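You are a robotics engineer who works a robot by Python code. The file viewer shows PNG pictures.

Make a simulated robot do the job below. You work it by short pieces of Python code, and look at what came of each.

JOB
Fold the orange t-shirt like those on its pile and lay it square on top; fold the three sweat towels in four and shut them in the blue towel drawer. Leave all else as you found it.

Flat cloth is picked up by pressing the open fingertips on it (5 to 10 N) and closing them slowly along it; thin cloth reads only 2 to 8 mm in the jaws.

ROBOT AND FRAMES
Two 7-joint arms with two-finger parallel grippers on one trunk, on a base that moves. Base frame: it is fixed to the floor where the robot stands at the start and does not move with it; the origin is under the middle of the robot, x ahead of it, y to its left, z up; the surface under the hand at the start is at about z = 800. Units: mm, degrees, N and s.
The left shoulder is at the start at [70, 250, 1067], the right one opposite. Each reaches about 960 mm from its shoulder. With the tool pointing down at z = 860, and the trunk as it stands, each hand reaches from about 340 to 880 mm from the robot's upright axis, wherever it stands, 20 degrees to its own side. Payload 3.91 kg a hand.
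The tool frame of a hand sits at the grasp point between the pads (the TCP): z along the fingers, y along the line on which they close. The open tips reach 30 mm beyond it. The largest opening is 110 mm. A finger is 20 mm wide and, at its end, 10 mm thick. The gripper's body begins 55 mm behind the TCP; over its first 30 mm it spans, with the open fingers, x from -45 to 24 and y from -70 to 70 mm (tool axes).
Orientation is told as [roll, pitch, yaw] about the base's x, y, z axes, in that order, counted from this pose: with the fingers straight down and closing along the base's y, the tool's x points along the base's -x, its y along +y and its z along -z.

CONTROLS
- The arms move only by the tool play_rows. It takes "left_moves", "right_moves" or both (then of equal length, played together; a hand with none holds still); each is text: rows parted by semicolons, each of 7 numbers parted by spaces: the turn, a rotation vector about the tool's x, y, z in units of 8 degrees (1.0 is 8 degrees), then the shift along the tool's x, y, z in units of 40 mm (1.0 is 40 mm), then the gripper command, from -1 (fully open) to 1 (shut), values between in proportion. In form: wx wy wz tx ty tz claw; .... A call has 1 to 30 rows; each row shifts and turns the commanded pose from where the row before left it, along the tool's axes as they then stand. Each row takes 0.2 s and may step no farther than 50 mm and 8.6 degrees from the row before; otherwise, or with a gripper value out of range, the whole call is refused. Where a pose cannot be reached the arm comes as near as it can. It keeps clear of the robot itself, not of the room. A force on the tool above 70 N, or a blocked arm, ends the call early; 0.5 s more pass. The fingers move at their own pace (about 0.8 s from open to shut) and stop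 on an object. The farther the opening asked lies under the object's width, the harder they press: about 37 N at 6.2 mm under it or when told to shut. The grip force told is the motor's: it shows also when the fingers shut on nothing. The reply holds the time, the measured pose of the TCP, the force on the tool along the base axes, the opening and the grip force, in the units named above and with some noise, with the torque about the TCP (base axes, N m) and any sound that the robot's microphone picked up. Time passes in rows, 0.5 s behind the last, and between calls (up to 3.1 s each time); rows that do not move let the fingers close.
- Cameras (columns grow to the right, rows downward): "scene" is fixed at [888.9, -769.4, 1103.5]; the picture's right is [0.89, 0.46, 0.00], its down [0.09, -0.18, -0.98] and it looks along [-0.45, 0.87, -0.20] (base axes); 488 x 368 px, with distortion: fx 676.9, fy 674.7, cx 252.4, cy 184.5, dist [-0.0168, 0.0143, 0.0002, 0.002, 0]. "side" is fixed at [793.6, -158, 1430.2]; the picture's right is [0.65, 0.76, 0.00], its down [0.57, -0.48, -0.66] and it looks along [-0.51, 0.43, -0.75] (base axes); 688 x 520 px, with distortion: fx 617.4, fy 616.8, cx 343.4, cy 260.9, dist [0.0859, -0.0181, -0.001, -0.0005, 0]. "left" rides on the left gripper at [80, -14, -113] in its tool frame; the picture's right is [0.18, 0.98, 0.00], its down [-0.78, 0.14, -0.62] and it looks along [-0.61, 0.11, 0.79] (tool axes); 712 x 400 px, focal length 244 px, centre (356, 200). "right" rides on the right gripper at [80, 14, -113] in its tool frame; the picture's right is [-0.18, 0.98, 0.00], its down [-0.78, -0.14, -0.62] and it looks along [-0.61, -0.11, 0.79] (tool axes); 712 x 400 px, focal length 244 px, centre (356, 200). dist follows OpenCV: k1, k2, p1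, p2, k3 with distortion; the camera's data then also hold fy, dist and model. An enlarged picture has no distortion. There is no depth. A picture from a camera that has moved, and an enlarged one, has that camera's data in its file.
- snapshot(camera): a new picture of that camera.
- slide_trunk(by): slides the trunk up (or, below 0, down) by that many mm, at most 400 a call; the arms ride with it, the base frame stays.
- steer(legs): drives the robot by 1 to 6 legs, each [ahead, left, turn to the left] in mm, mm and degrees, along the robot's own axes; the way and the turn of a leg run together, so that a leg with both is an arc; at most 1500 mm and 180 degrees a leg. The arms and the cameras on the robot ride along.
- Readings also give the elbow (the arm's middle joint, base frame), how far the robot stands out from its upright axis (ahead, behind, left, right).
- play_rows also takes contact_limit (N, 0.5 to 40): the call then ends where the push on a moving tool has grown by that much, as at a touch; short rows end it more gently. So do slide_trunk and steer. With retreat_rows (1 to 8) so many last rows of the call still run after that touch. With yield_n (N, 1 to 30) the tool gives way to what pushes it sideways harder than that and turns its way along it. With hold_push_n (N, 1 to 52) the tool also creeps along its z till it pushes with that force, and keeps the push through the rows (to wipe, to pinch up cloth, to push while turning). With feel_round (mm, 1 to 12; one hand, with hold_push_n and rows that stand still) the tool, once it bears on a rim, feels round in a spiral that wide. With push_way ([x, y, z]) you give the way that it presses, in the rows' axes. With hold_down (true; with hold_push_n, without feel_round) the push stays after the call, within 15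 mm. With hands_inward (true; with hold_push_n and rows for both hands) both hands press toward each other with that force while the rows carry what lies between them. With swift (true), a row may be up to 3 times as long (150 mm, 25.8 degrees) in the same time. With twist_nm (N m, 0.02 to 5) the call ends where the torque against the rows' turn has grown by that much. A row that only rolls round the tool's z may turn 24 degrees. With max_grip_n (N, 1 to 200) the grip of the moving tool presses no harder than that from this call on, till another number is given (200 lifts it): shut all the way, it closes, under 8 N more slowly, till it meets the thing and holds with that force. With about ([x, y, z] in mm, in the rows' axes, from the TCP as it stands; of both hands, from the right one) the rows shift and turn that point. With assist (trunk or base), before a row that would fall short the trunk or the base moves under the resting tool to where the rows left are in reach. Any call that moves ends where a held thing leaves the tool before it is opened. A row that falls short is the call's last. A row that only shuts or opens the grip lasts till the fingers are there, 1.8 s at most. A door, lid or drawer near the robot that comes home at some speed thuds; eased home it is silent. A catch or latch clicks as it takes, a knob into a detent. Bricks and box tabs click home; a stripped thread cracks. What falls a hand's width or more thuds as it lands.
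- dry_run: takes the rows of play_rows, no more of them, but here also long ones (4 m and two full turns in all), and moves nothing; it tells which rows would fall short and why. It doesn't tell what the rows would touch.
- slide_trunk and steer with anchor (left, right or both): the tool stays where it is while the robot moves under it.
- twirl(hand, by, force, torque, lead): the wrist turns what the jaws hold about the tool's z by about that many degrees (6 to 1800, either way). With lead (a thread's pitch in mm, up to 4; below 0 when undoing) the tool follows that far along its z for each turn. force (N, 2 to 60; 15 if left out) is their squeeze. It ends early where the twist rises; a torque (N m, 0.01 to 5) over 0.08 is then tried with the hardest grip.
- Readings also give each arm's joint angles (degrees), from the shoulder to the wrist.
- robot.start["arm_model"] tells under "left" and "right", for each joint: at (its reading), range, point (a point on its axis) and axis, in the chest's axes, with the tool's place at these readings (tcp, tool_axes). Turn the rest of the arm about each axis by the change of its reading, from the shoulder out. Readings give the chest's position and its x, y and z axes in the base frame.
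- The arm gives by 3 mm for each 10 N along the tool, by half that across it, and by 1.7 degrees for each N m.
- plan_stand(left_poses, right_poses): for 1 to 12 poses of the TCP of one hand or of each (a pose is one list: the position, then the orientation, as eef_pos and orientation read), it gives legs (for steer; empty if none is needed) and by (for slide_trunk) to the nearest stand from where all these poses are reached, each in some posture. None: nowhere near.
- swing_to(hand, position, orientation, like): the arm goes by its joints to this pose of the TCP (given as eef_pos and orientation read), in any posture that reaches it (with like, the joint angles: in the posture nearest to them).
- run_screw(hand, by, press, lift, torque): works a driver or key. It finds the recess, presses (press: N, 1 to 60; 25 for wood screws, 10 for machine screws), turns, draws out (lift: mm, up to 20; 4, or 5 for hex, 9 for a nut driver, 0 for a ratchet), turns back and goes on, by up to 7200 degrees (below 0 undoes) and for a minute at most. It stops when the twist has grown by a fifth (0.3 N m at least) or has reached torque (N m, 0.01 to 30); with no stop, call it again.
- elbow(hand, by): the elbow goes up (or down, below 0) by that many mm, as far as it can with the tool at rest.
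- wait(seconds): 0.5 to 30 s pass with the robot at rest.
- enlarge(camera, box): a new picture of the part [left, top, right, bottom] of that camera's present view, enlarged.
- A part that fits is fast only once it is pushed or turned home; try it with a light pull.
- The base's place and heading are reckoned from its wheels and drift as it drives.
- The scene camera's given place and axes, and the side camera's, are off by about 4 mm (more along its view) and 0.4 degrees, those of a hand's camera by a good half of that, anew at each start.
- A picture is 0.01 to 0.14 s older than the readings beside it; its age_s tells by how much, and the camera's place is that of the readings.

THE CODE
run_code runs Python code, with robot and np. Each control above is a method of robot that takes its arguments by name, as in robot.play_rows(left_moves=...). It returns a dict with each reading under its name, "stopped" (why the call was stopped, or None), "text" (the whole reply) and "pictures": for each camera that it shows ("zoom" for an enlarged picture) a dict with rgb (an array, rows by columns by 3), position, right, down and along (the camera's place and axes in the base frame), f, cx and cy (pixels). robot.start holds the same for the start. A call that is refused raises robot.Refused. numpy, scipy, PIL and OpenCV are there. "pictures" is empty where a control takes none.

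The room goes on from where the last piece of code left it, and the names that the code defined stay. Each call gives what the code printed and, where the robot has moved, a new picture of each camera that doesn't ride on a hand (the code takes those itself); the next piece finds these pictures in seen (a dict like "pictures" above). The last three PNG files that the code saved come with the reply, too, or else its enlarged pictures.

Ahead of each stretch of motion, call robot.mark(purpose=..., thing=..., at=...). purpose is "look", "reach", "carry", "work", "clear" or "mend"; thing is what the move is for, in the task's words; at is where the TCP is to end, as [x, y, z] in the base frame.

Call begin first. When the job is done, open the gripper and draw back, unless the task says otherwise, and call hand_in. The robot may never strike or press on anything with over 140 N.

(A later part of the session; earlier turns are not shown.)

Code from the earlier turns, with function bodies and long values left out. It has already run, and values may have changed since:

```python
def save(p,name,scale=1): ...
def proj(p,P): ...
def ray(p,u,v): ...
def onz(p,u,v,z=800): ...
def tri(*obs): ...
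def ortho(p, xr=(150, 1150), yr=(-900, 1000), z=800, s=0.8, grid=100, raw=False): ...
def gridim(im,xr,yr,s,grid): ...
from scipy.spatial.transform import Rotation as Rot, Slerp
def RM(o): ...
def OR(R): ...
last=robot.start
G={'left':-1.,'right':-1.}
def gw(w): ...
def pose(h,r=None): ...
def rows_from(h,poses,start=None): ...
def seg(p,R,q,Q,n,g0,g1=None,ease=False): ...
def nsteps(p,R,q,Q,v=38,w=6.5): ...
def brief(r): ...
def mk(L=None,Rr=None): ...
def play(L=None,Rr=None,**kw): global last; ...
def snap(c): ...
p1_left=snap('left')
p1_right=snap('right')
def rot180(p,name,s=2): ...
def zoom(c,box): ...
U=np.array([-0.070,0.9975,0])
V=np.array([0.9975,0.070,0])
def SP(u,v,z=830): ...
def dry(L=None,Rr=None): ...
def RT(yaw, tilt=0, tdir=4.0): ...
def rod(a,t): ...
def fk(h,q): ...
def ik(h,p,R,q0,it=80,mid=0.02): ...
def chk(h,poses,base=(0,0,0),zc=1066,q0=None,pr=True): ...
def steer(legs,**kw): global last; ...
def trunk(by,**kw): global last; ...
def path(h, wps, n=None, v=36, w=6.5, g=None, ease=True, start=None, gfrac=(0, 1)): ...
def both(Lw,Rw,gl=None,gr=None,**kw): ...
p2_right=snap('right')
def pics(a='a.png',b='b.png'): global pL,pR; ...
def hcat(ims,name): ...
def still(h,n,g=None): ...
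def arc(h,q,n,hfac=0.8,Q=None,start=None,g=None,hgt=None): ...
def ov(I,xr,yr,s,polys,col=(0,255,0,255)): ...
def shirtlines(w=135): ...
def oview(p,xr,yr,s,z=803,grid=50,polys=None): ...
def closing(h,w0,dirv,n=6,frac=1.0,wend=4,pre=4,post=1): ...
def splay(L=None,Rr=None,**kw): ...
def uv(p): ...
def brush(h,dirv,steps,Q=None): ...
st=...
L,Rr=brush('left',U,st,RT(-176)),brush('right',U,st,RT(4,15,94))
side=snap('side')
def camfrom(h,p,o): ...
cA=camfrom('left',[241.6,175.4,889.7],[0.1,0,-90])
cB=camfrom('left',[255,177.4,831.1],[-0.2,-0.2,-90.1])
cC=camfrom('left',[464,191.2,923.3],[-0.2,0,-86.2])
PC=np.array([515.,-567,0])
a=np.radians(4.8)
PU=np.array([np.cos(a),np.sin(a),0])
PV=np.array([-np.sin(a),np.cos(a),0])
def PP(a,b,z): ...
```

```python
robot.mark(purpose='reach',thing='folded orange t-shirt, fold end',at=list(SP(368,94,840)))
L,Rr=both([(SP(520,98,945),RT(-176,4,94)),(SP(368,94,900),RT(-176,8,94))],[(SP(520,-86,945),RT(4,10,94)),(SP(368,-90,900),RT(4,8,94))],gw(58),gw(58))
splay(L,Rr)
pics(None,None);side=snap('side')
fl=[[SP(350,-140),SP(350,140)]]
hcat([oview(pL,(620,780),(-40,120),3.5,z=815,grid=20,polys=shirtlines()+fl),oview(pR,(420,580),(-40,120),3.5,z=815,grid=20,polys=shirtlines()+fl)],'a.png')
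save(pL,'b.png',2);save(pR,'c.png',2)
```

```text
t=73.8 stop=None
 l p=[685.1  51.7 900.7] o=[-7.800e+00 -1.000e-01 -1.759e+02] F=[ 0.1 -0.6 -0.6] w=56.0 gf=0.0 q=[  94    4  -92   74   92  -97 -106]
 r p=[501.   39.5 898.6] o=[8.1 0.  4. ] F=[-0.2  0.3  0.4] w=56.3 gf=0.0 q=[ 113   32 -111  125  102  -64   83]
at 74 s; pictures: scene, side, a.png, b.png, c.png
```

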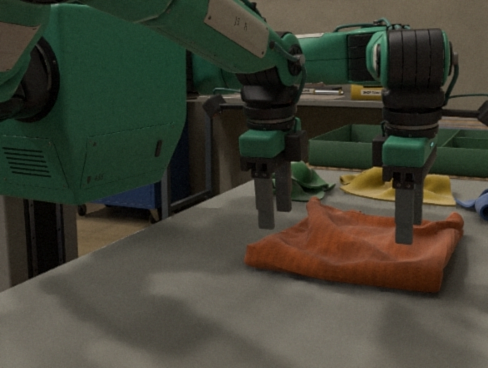

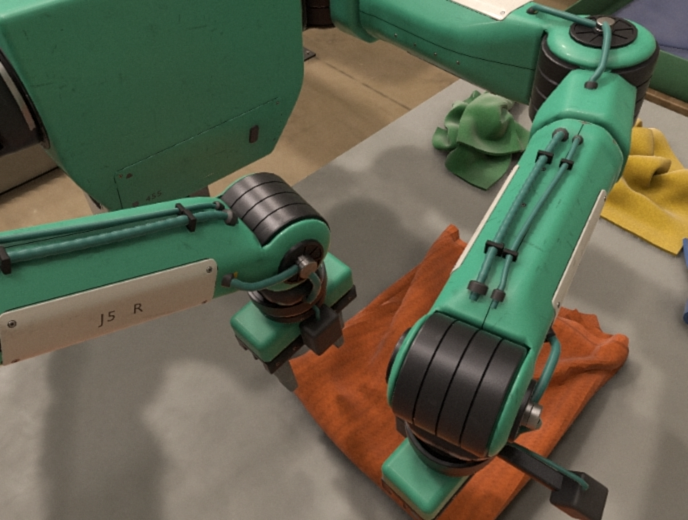

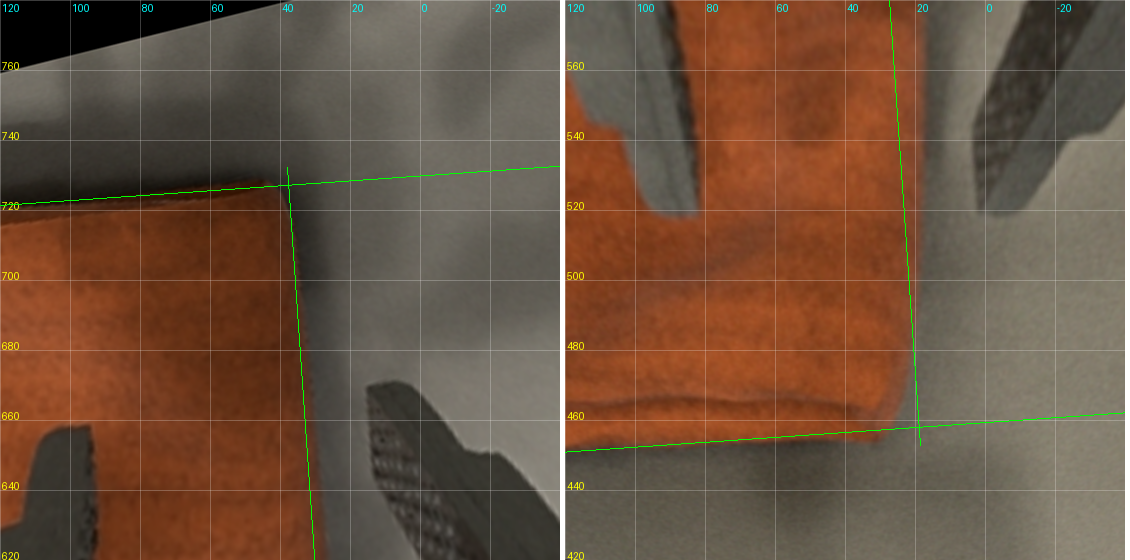

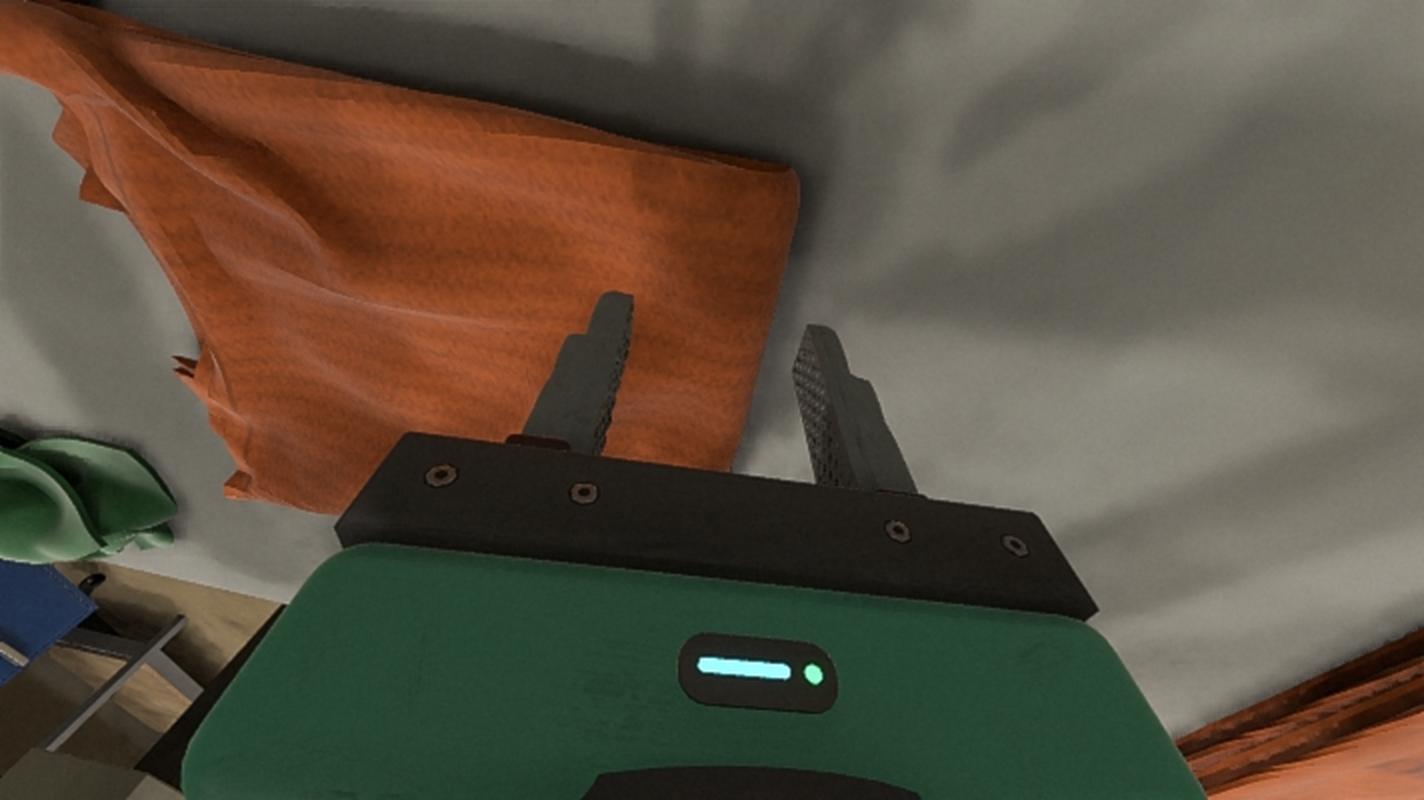

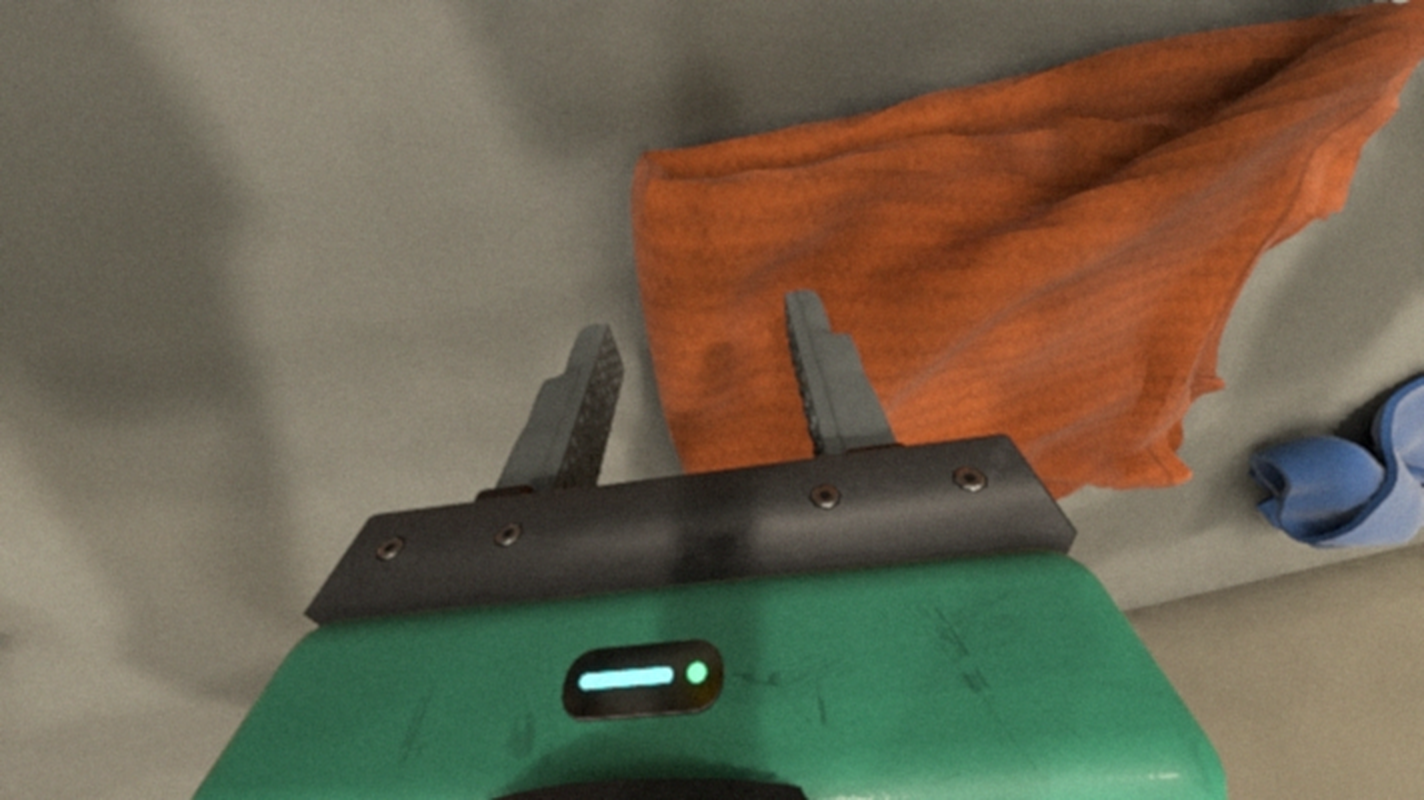

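```python
L,Rr=both([(np.array([686,48,839.]),RT(-176,8,94))],[(np.array([499,34,836.]),RT(4,8,94))],v=16)
splay(L,Rr)
robot.mark(purpose='work',thing='folded orange t-shirt, pinch fold end',at=[684,70,832])
splay(closing('left',56,U,wend=10,post=2),closing('right',56,U,wend=10,post=2),hold_push_n=8)
pics(None,None)
save(zoom('left',[230,60,490,230]),'a.png',2);save(zoom('right',[230,60,490,230]),'b.png',2);save(zoom('scene',[220,180,488,330]),'c.png',2.5)
```

```text
t=75.2 stop=None
 l p=[685.3  48.1 838.3] o=[-7.800e+00 -1.000e-01 -1.759e+02] F=[ 0.3 -0.8 -0.1] w=56.0 gf=0.0 q=[  89    3  -94   74   88  -93 -106]
 r p=[499.8  34.3 835.8] o=[8.1 0.  4.1] F=[-0.1 -0.1  0.7] w=56.6 gf=0.5 q=[ 108   31 -117  125   93  -60   86]
t=78.2 stop=None
 l p=[683.3  71.  834.4] o=[-8.200e+00  1.000e-01 -1.762e+02] F=[-0.2 -2.3  7.7] w=7.4 gf=25.9 q=[  88    6  -94   77   87  -93 -106]
 r p=[497.7  57.9 833.2] o=[8.2 0.  3.7] F=[ 1.5 -1.4  7.5] w=7.4 gf=30.1 q=[ 107   28 -115  124   93  -60   88]
at 78 s; pictures: scene, side, a.png, b.png, c.png
```

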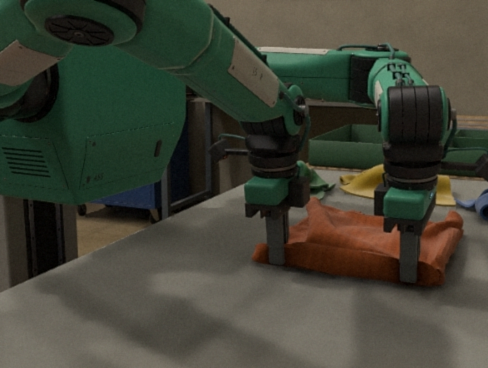

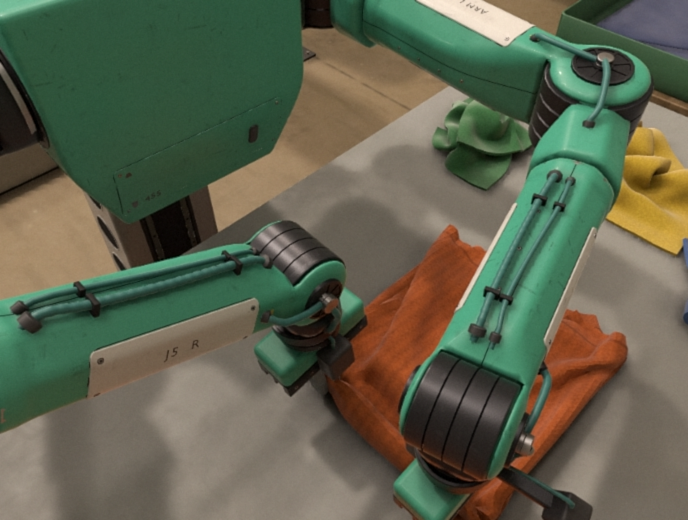

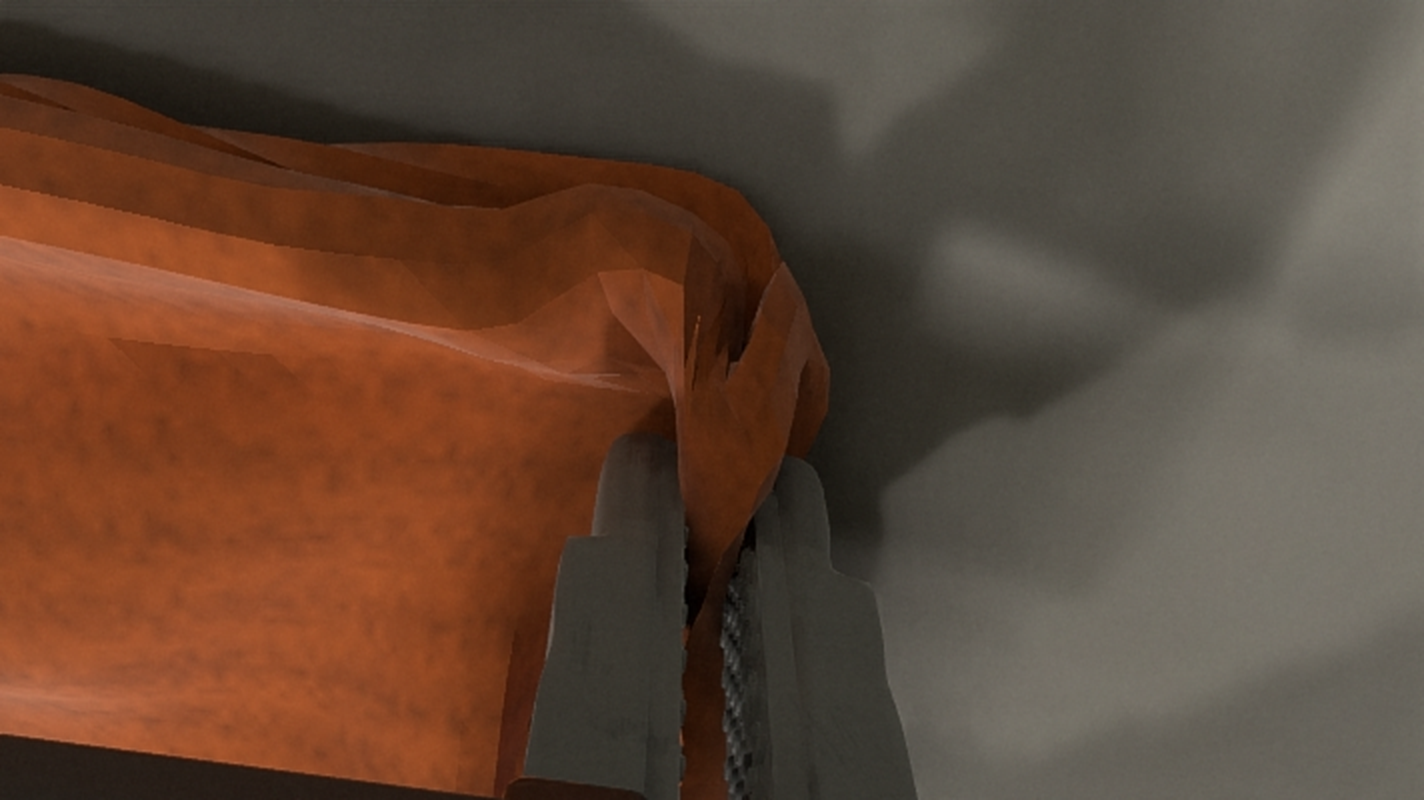

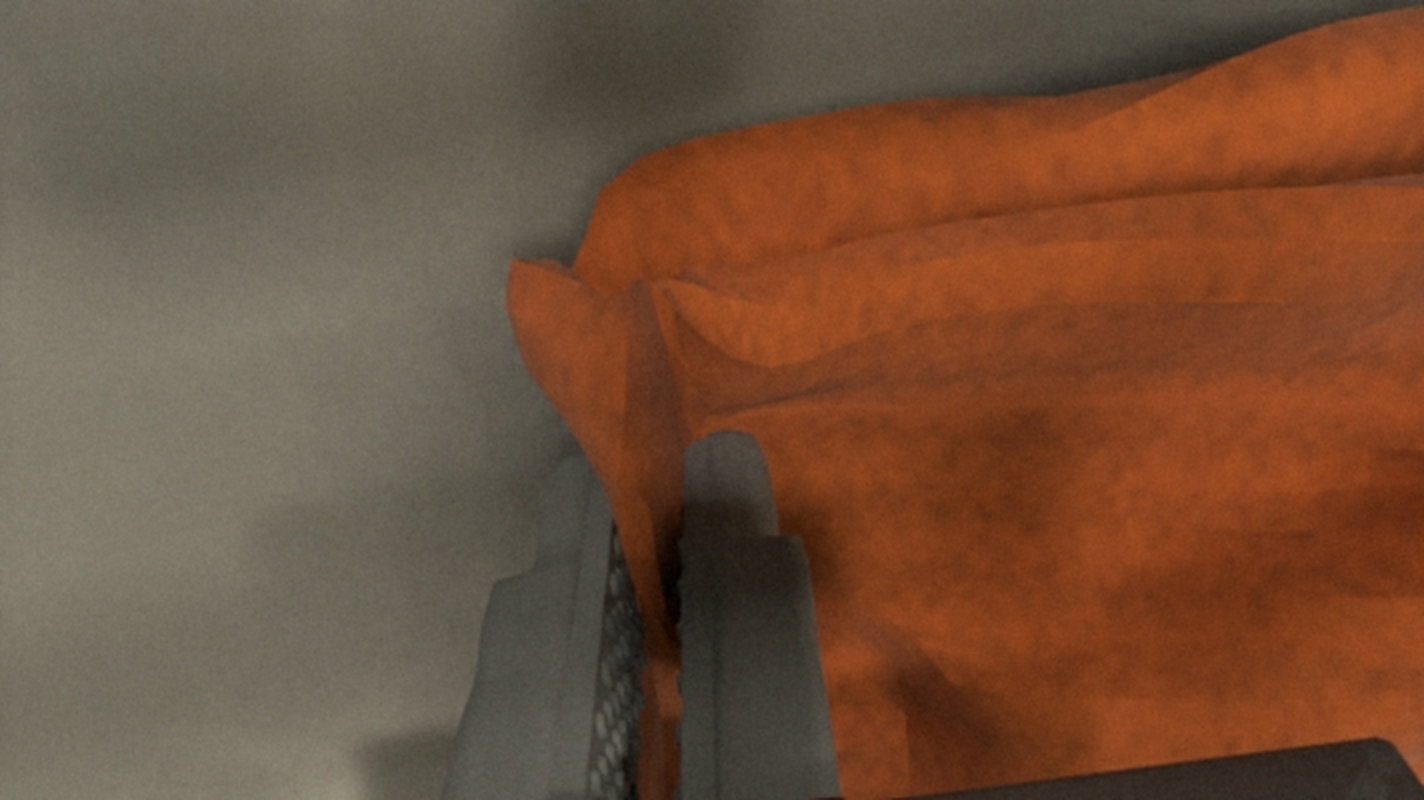

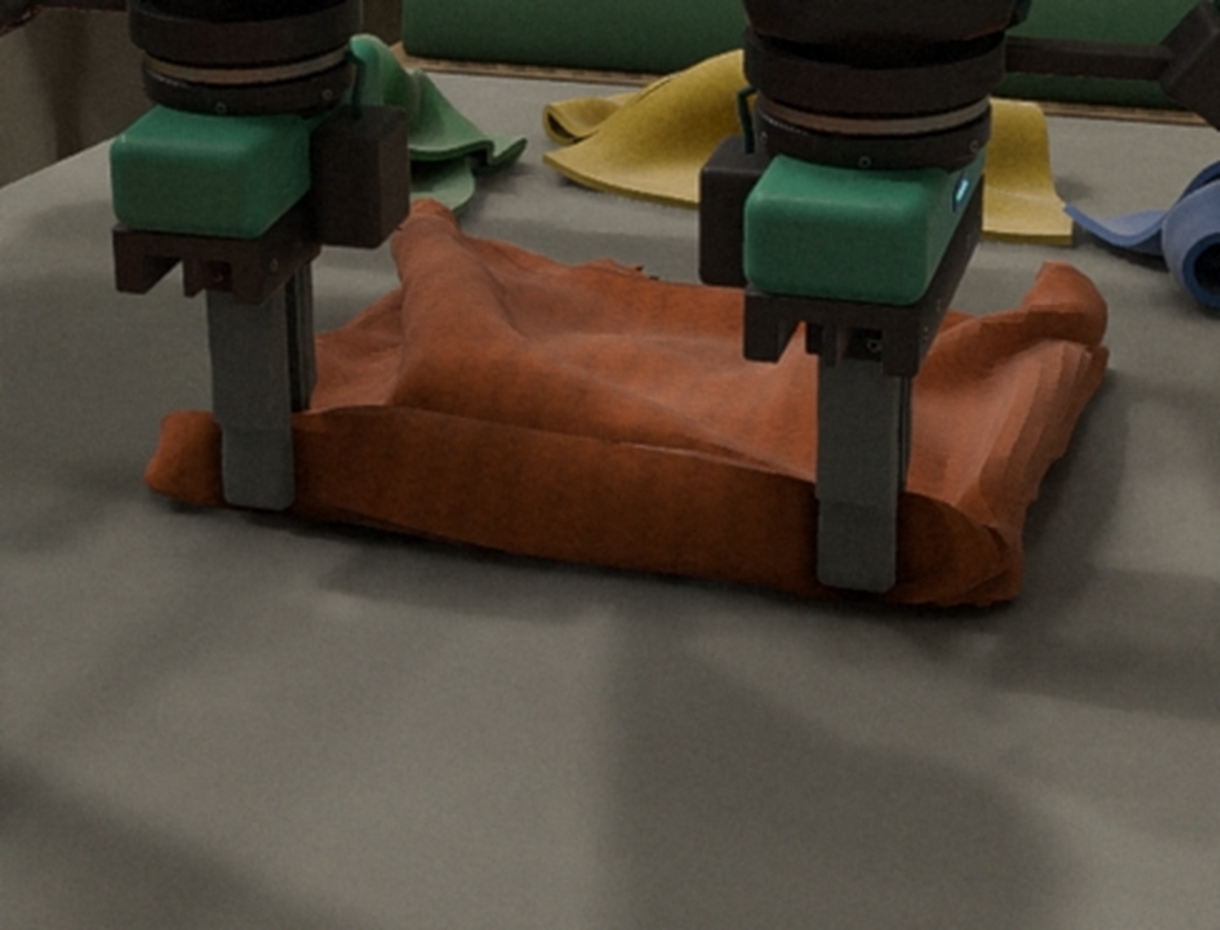

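```python
pl,Rl=pose('left');pr,Rq=pose('right')
robot.mark(purpose='carry',thing='folded orange t-shirt to its pile',at=list(PP(-145,92,875)))
d1=U*25+[0,0,70]; d2=U*125-V*15+[0,0,245]
L,Rr=both([(pl+d1,RT(-176,6,94)),(pl+d2,RT(-176))],[(pr+d1,RT(4,6,94)),(pr+d2,RT(4))],v=22)
splay(L,Rr)
r=trunk(130); print(brief(r))
pics(); save(zoom('scene',[160,20,488,300]),'c.png',2.5)
```

```text
t=82.2 stop=None
 l p=[ 660.2  197.2 1075.4] o=[   0.2   -0.3 -176. ] F=[-1.  -0.5 -0.4] w=7.0 gf=24.6 q=[ 106   26  -83   89  105 -104 -110]
 r p=[ 472.7  182.9 1075.1] o=[ 0.1 -0.3  4.4] F=[ 0.6  0.2 -0.7] w=7.0 gf=28.9 q=[126  10 -95 105 124 -83  88]
t=84.4 stop=None
 l p=[ 660.4  197.4 1204.1] o=[   0.2   -0.4 -176. ] F=[-0.6 -0.1 -0.4] w=7.0 gf=24.6 q=[ 107   26  -84   89  105 -103 -110]
 r p=[ 472.7  183.  1203.9] o=[ 0.1 -0.2  4.4] F=[ 1.1  0.  -1. ] w=7.0 gf=29.1 q=[126  10 -95 105 124 -83  88]
at 86 s; pictures: scene, side, a.png, b.png, c.png
```

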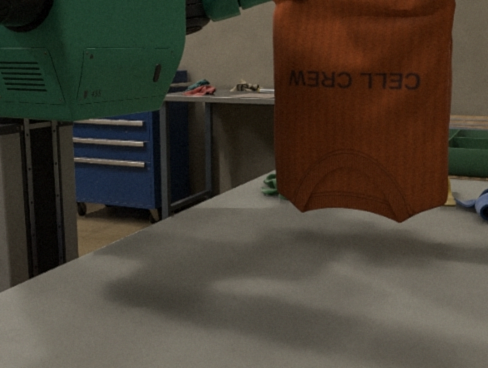

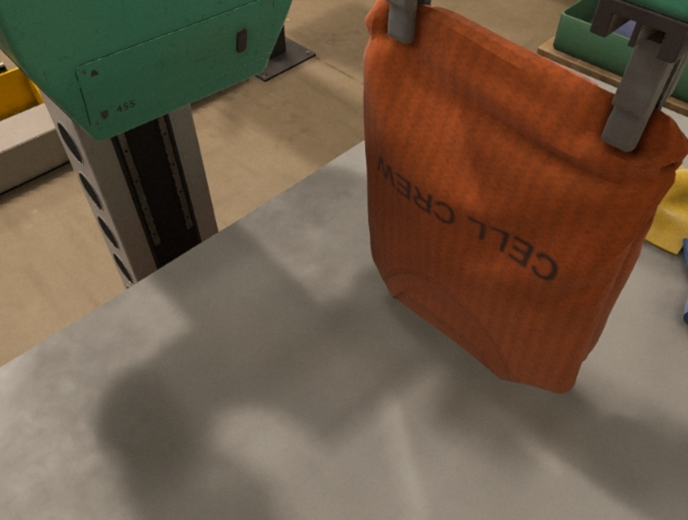

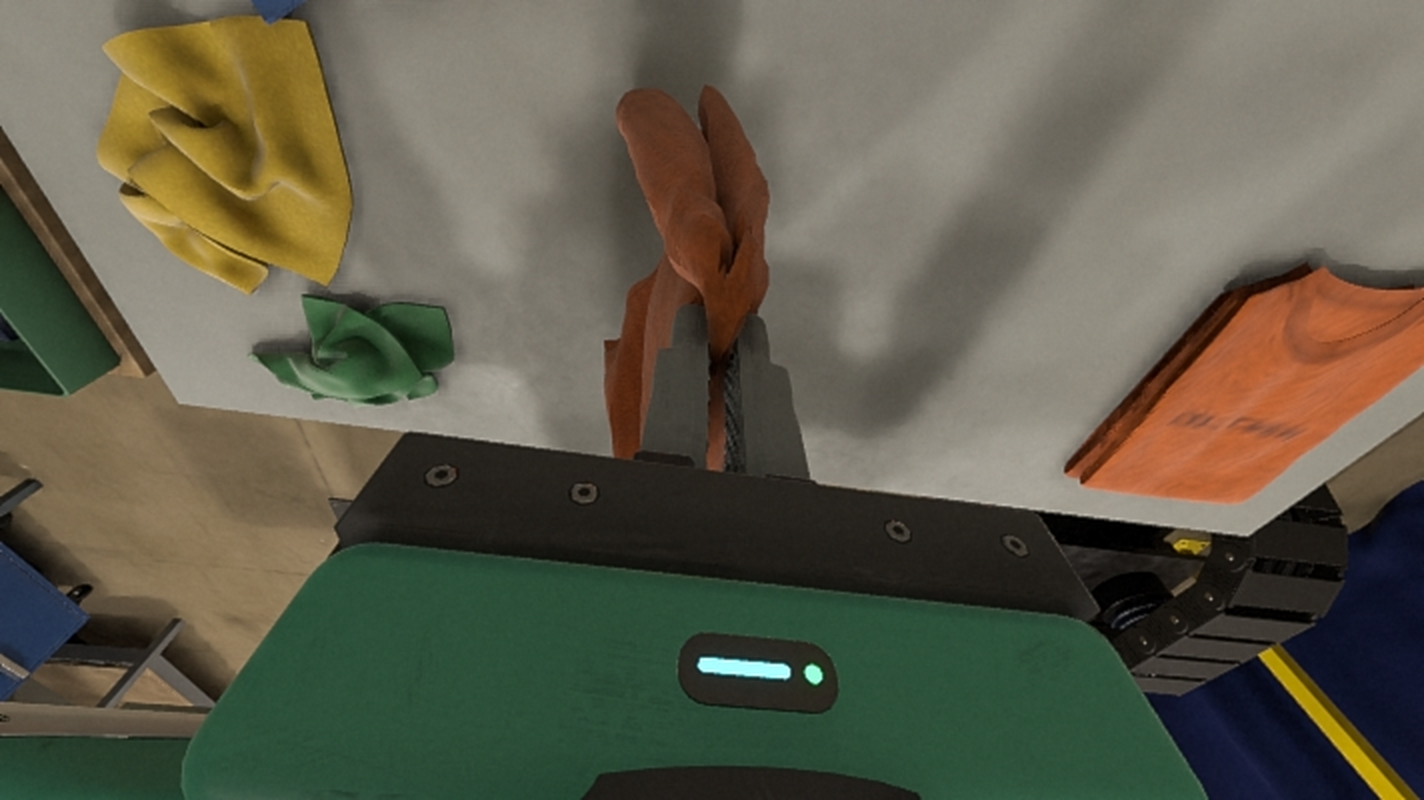

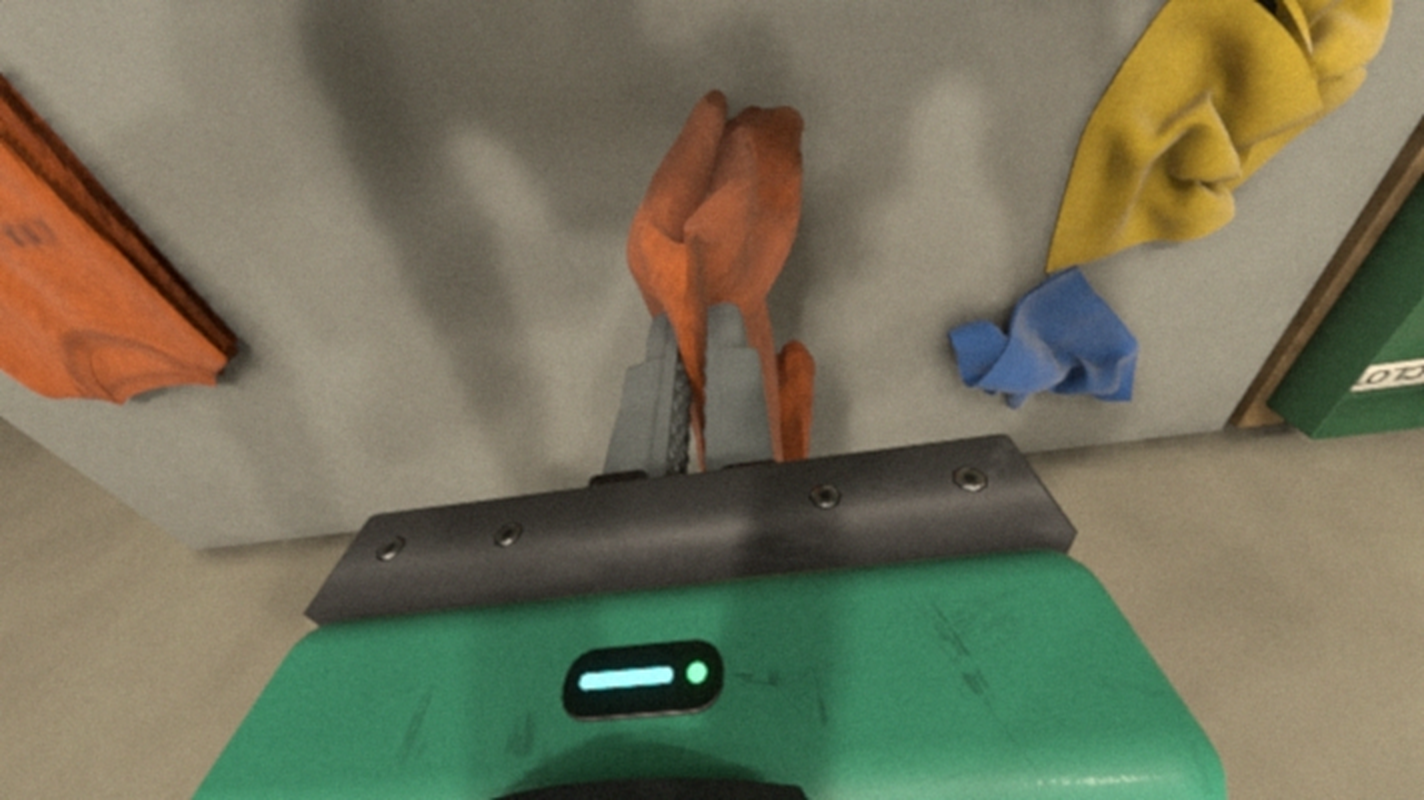

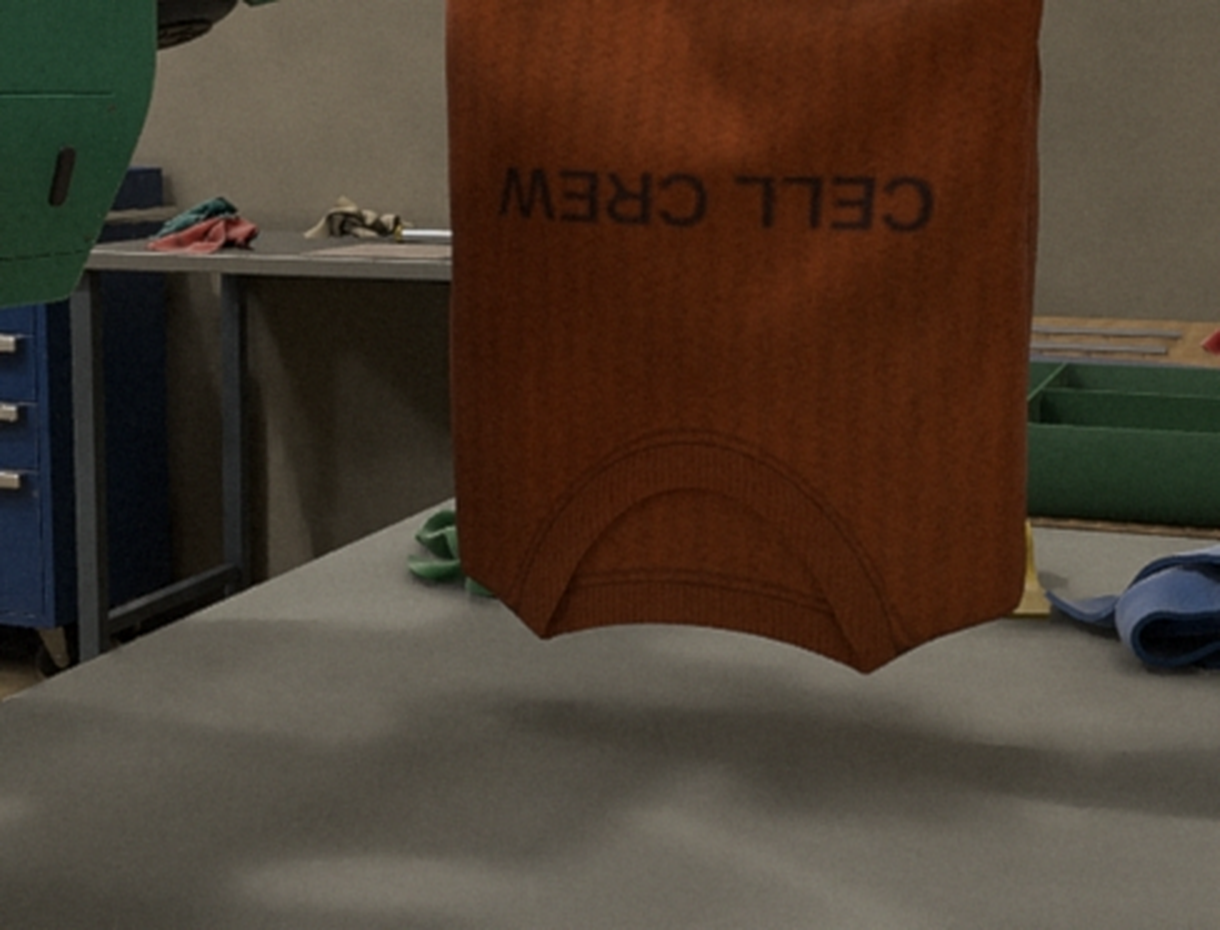

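```python
side=snap('side');scene=snap('scene')
print(tri((scene,301,212),(side,394,298)),tri((scene,402,222),(side,500,378)))
def leg_to(x,y,th):
    bx,by,bh=last['robot x, y, heading']; d=np.array([x-bx,y-by]); t=np.radians(th-bh); a=-np.radians(bh)-t/2
    Rm=np.array([[np.cos(a),-np.sin(a)],[np.sin(a),np.cos(a)]]); k=1 if abs(t)<1e-3 else (t/2)/np.sin(t/2)
    v=k*Rm@d; return [float(v[0]),float(v[1]),float(th-bh)]
lg=leg_to(45,-135,-25); print(lg)
r=steer([lg]); print(brief(r),r['robot x, y, heading'])
def pairpath(wps,n=None,v=30,w=5.5,gl=None,gr=None,ease=True):
    # wps: list of (centre, azimuth of right->left direction, half distance, Rleft, Rright)
    pl,Rl=pose('left');pr,Rq=pose('right'); d=pl-pr
    S=[np.r_[(pl+pr)/2,np.degrees(np.arctan2(d[1],d[0])),np.linalg.norm(d[:2])/2,d[2]/2]]; RL=[Rl];RR=[Rq]
    for c,az,hd,a,b in wps:
        az=S[-1][3]+((az-S[-1][3]+180)%360-180); S.append(np.r_[c,az,hd,0]);RL.append(a);RR.append(b)
    S=np.array(S); ds=[]
    for i in range(len(wps)):
        e=S[i+1]-S[i]; m=np.linalg.norm(e[:3])+abs(np.radians(e[3]))*max(S[i,4],S[i+1,4])*0.8+abs(e[4])
        ds.append(max(m/v,max(np.degrees(Rot.from_matrix(X[i].T@X[i+1]).magnitude()) for X in (RL,RR))/w,1e-3))
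    T=np.r_[0,np.cumsum(ds)]; n=n or int(np.ceil(T[-1]*1.08))
    from scipy.interpolate import PchipInterpolator
    f=PchipInterpolator(T,S); sL=Slerp(T,Rot.from_matrix(RL)); sR=Slerp(T,Rot.from_matrix(RR)); L=[];Rr=[]
    for i in range(1,n+1):
        s=i/n; s0=s
        if ease: s=0.55*s+0.45*(3*s*s-2*s**3)
        t=min(s*T[-1],T[-1]); x=f(t); e=np.array([np.cos(np.radians(x[3]))*x[4],np.sin(np.radians(x[3]))*x[4],x[5]])
        L.append((x[:3]+e,sL(t).as_matrix(),G['left'] if gl is None else G['left']+(gl-G['left'])*s0))
        Rr.append((x[:3]-e,sR(t).as_matrix(),G['right'] if gr is None else G['right']+(gr-G['right'])*s0))
    return L,Rr
L,Rr=pairpath([(PP(178,0,1200),94.8,94,RT(-85.2,8,4.8),RT(94.8,8,4.8))],w=5.2)
print(len(L),dry(L,Rr))
```

```text
(array([483.85082395, 180.57896108, 850.63486968]), [2.488758889797883, 2.4887588897978636]) (array([638.08543184, 192.41711455, 851.08330176]), [0.13898751366690104, 0.1389875136667114])
[26.857690925461338, -248.7512600280379, -25.0]
t=88.3 stop=None
 l p=[ 616.8 -302.8 1205.3] o=[  0.3   0.  159.5] F=[-1.   0.6 -0.5] w=7.0 gf=24.6 q=[ 107   26  -84   89  105 -103 -110]
 r p=[ 440.7 -237.1 1204.9] o=[ -0.3  -0.2 -20.5] F=[ 0.7 -0.1 -0.7] w=7.0 gf=29.0 q=[126   9 -95 105 125 -83  88] [41.1, -135.1, -24.4]
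24 every row is in reach
at 88 s; pictures: scene, side
```

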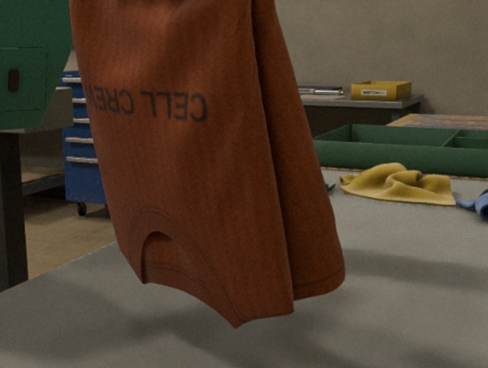

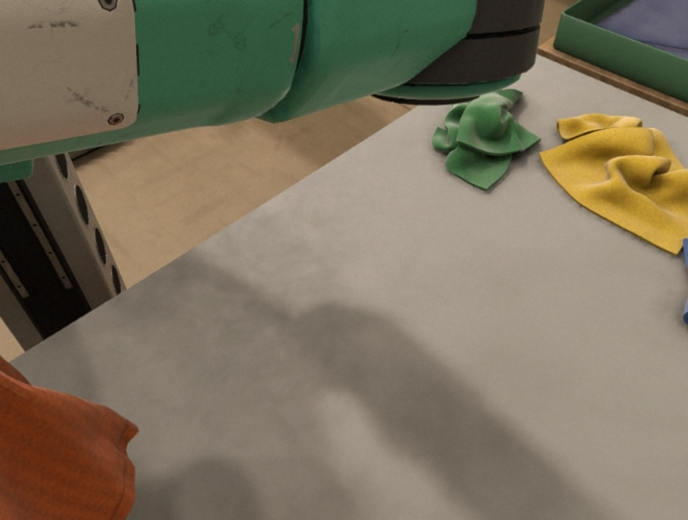

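```python
splay(L,Rr)
pics()
def pilelines(): return [[PP(-162,-136,0),PP(162,-136,0),PP(162,136,0),PP(-162,136,0),PP(-162,-136,0)],[PP(-162,0,0),PP(175,0,0)]]
hcat([oview(p,(300,800),(-780,-360),1.6,z=826,polys=pilelines()) for p in [pL,pR]],'c.png')
```

```text
t=97.4 stop=None
 l p=[ 684.8 -458.2 1200.1] o=[  7.9   0.1 -85.2] F=[-0.3 -0.1 -0.9] w=6.7 gf=24.0 q=[109   1 -94  52  99 -98 -10]
 r p=[ 700.6 -644.9 1200.3] o=[-7.7 -0.1 94.8] F=[-0.3  0.1 -0.8] w=7.0 gf=29.1 q=[106  15 -90  40  97 -96 -94]
at 98 s; pictures: scene, side, a.png, b.png, c.png
```

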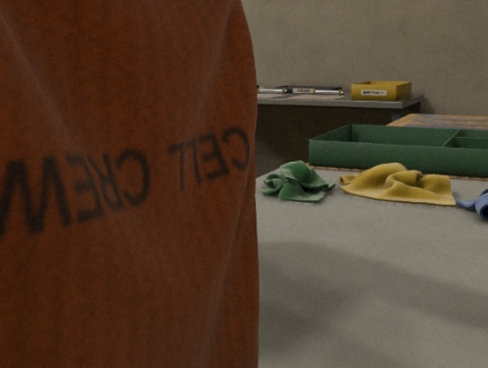

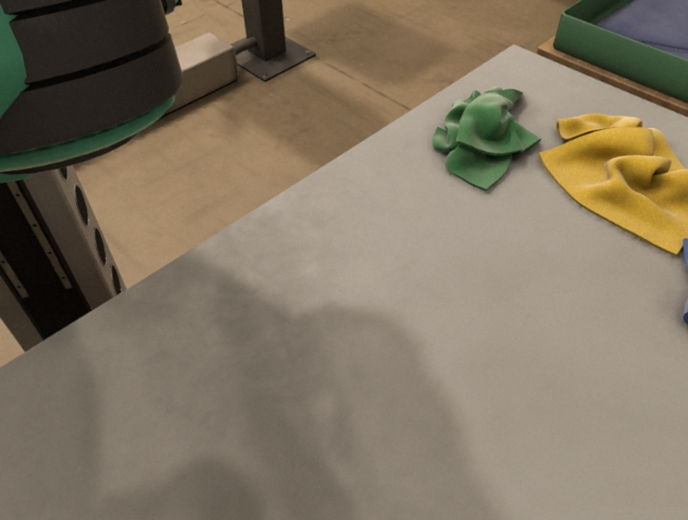

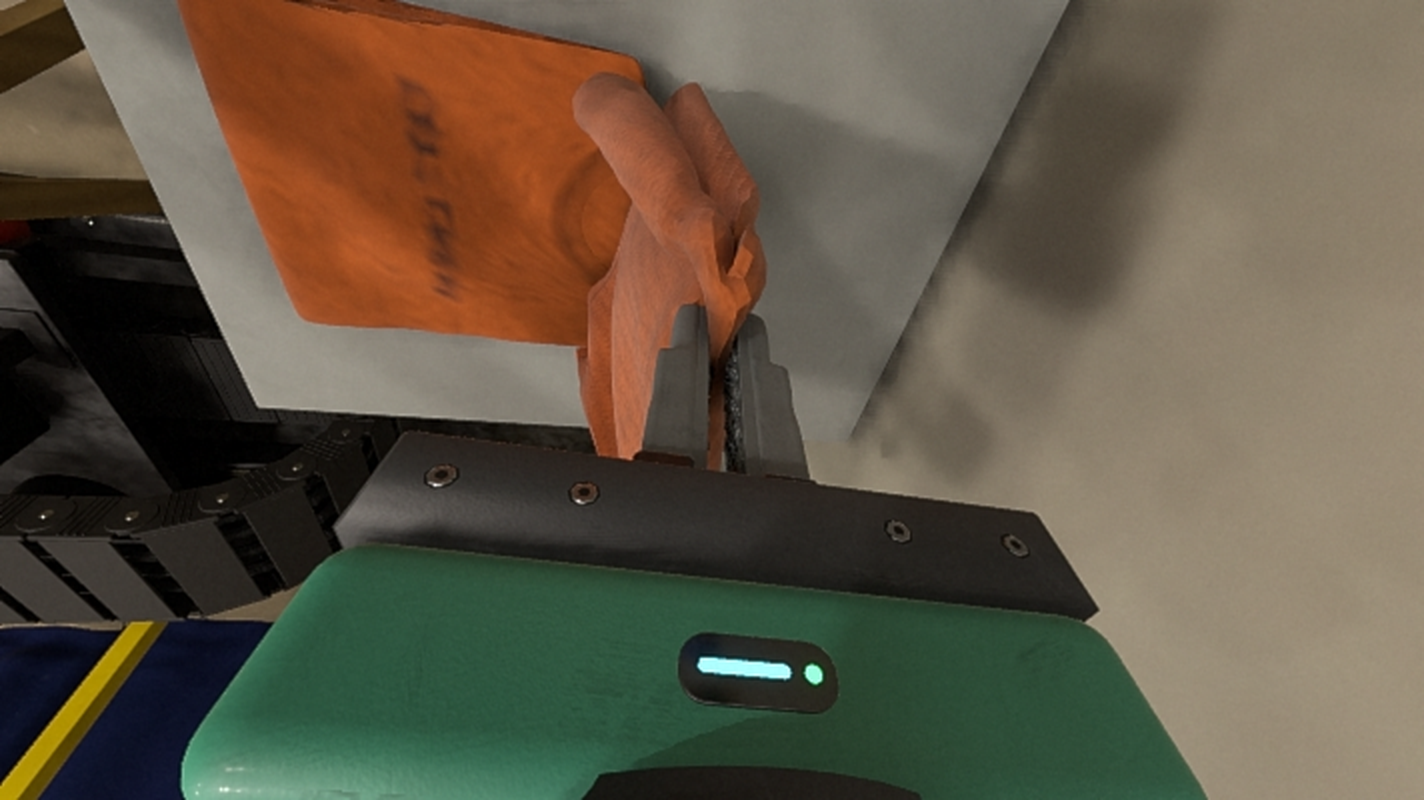

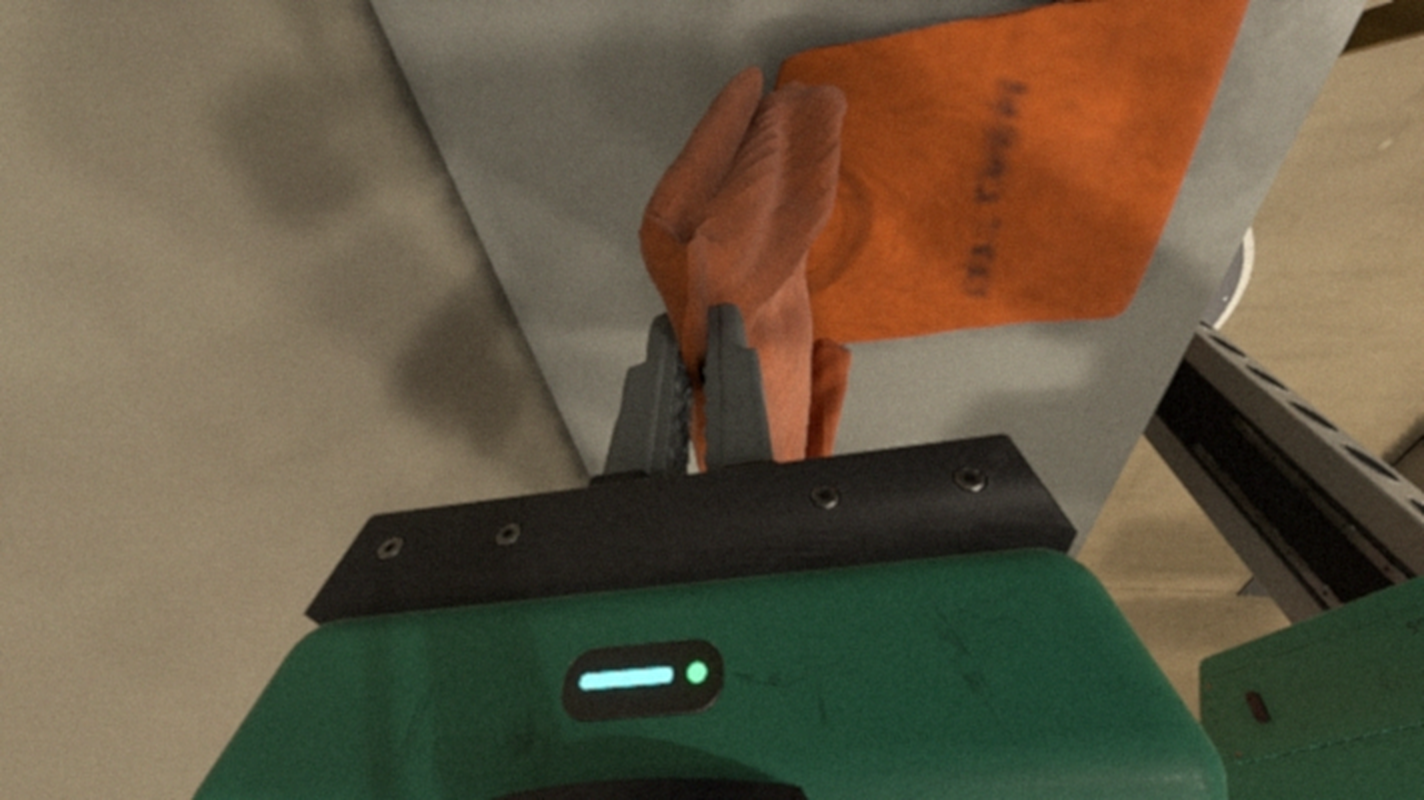

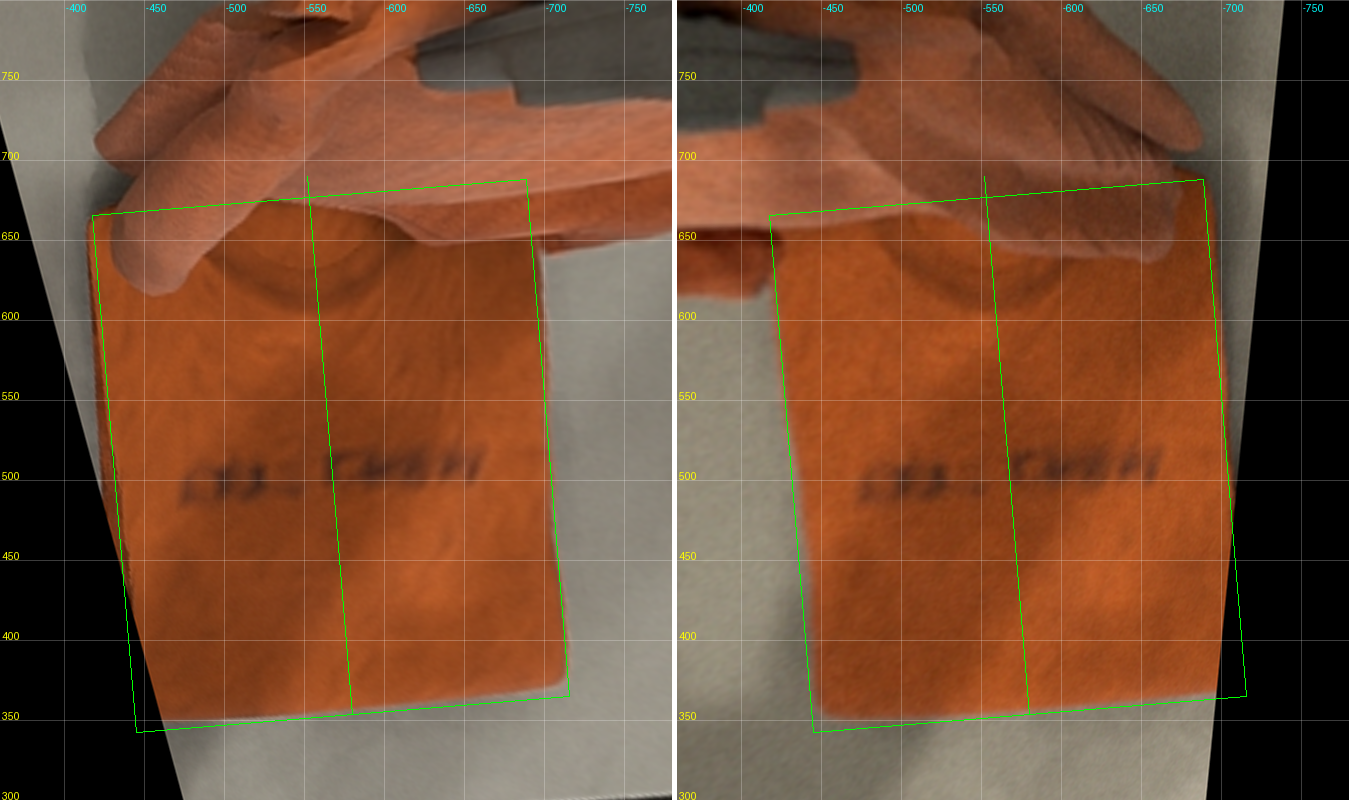

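```python
PC=np.array([518.,-567,0])
def tipw(a,ztip,t,b=0,hd=94):
    tr=np.radians(t); return (PP(a-30*np.sin(tr),b,ztip+30*np.cos(tr)),94.8,hd,RT(-85.2,t,4.8),RT(94.8,t,4.8))
for tend in [20,28,35]:
    w1=[tipw(222,1150,18),tipw(200,1118,18),tipw(130,1096,18),tipw(40,1035,20),tipw(-50,955,22),tipw(-108,888,tend),tipw(-130,850,tend)]
    L,Rr=pairpath(w1,n=30)
    print(tend,max(np.linalg.norm(L[i+1][0]-L[i][0]) for i in range(29)),dry(L,Rr))
```

```text
20 21.953675486441657 every row is in reach
28 22.089823721097904 every row is in reach
35 22.229820384105988 every row is in reach
at 98 s; pictures: scene, side
```

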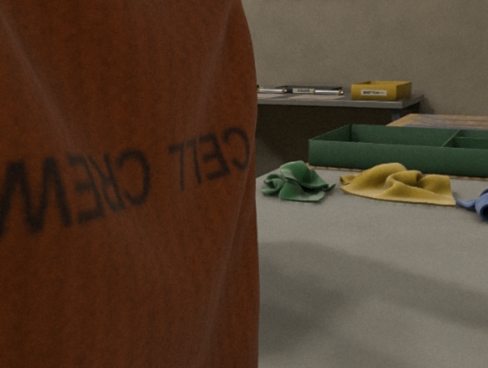

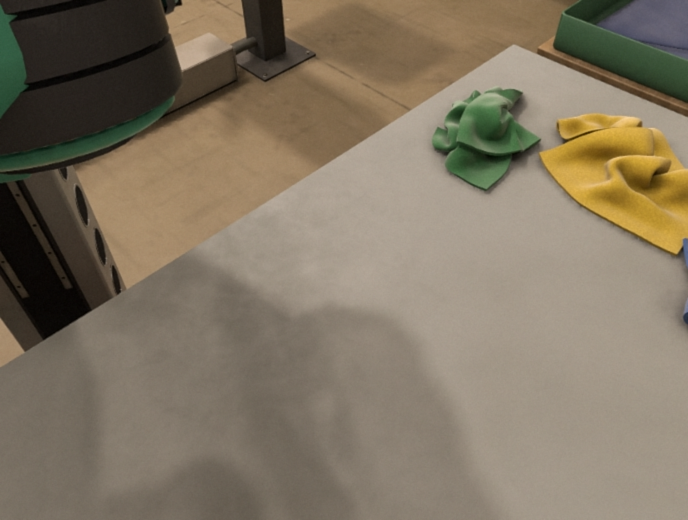

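```python
w1=[tipw(222,1150,18),tipw(200,1118,18),tipw(130,1096,18),tipw(40,1035,20)]
L,Rr=pairpath(w1,n=17); splay(L,Rr)
pics()
```

```text
t=102.9 stop=None
 l p=[ 540.5 -470.4 1062.9] o=[ 19.8  -0.2 -85.3] F=[-0.5  0.2 -1.1] w=6.7 gf=23.6 q=[ 106    0 -102   85   88  -87   23]
 r p=[ 555.9 -658.3 1062.7] o=[-20.5   0.   94.7] F=[-0.4  0.5  0.1] w=7.0 gf=28.8 q=[ 98  49 -95  94  90 -71 -74]
at 103 s; pictures: scene, side, a.png, b.png
```

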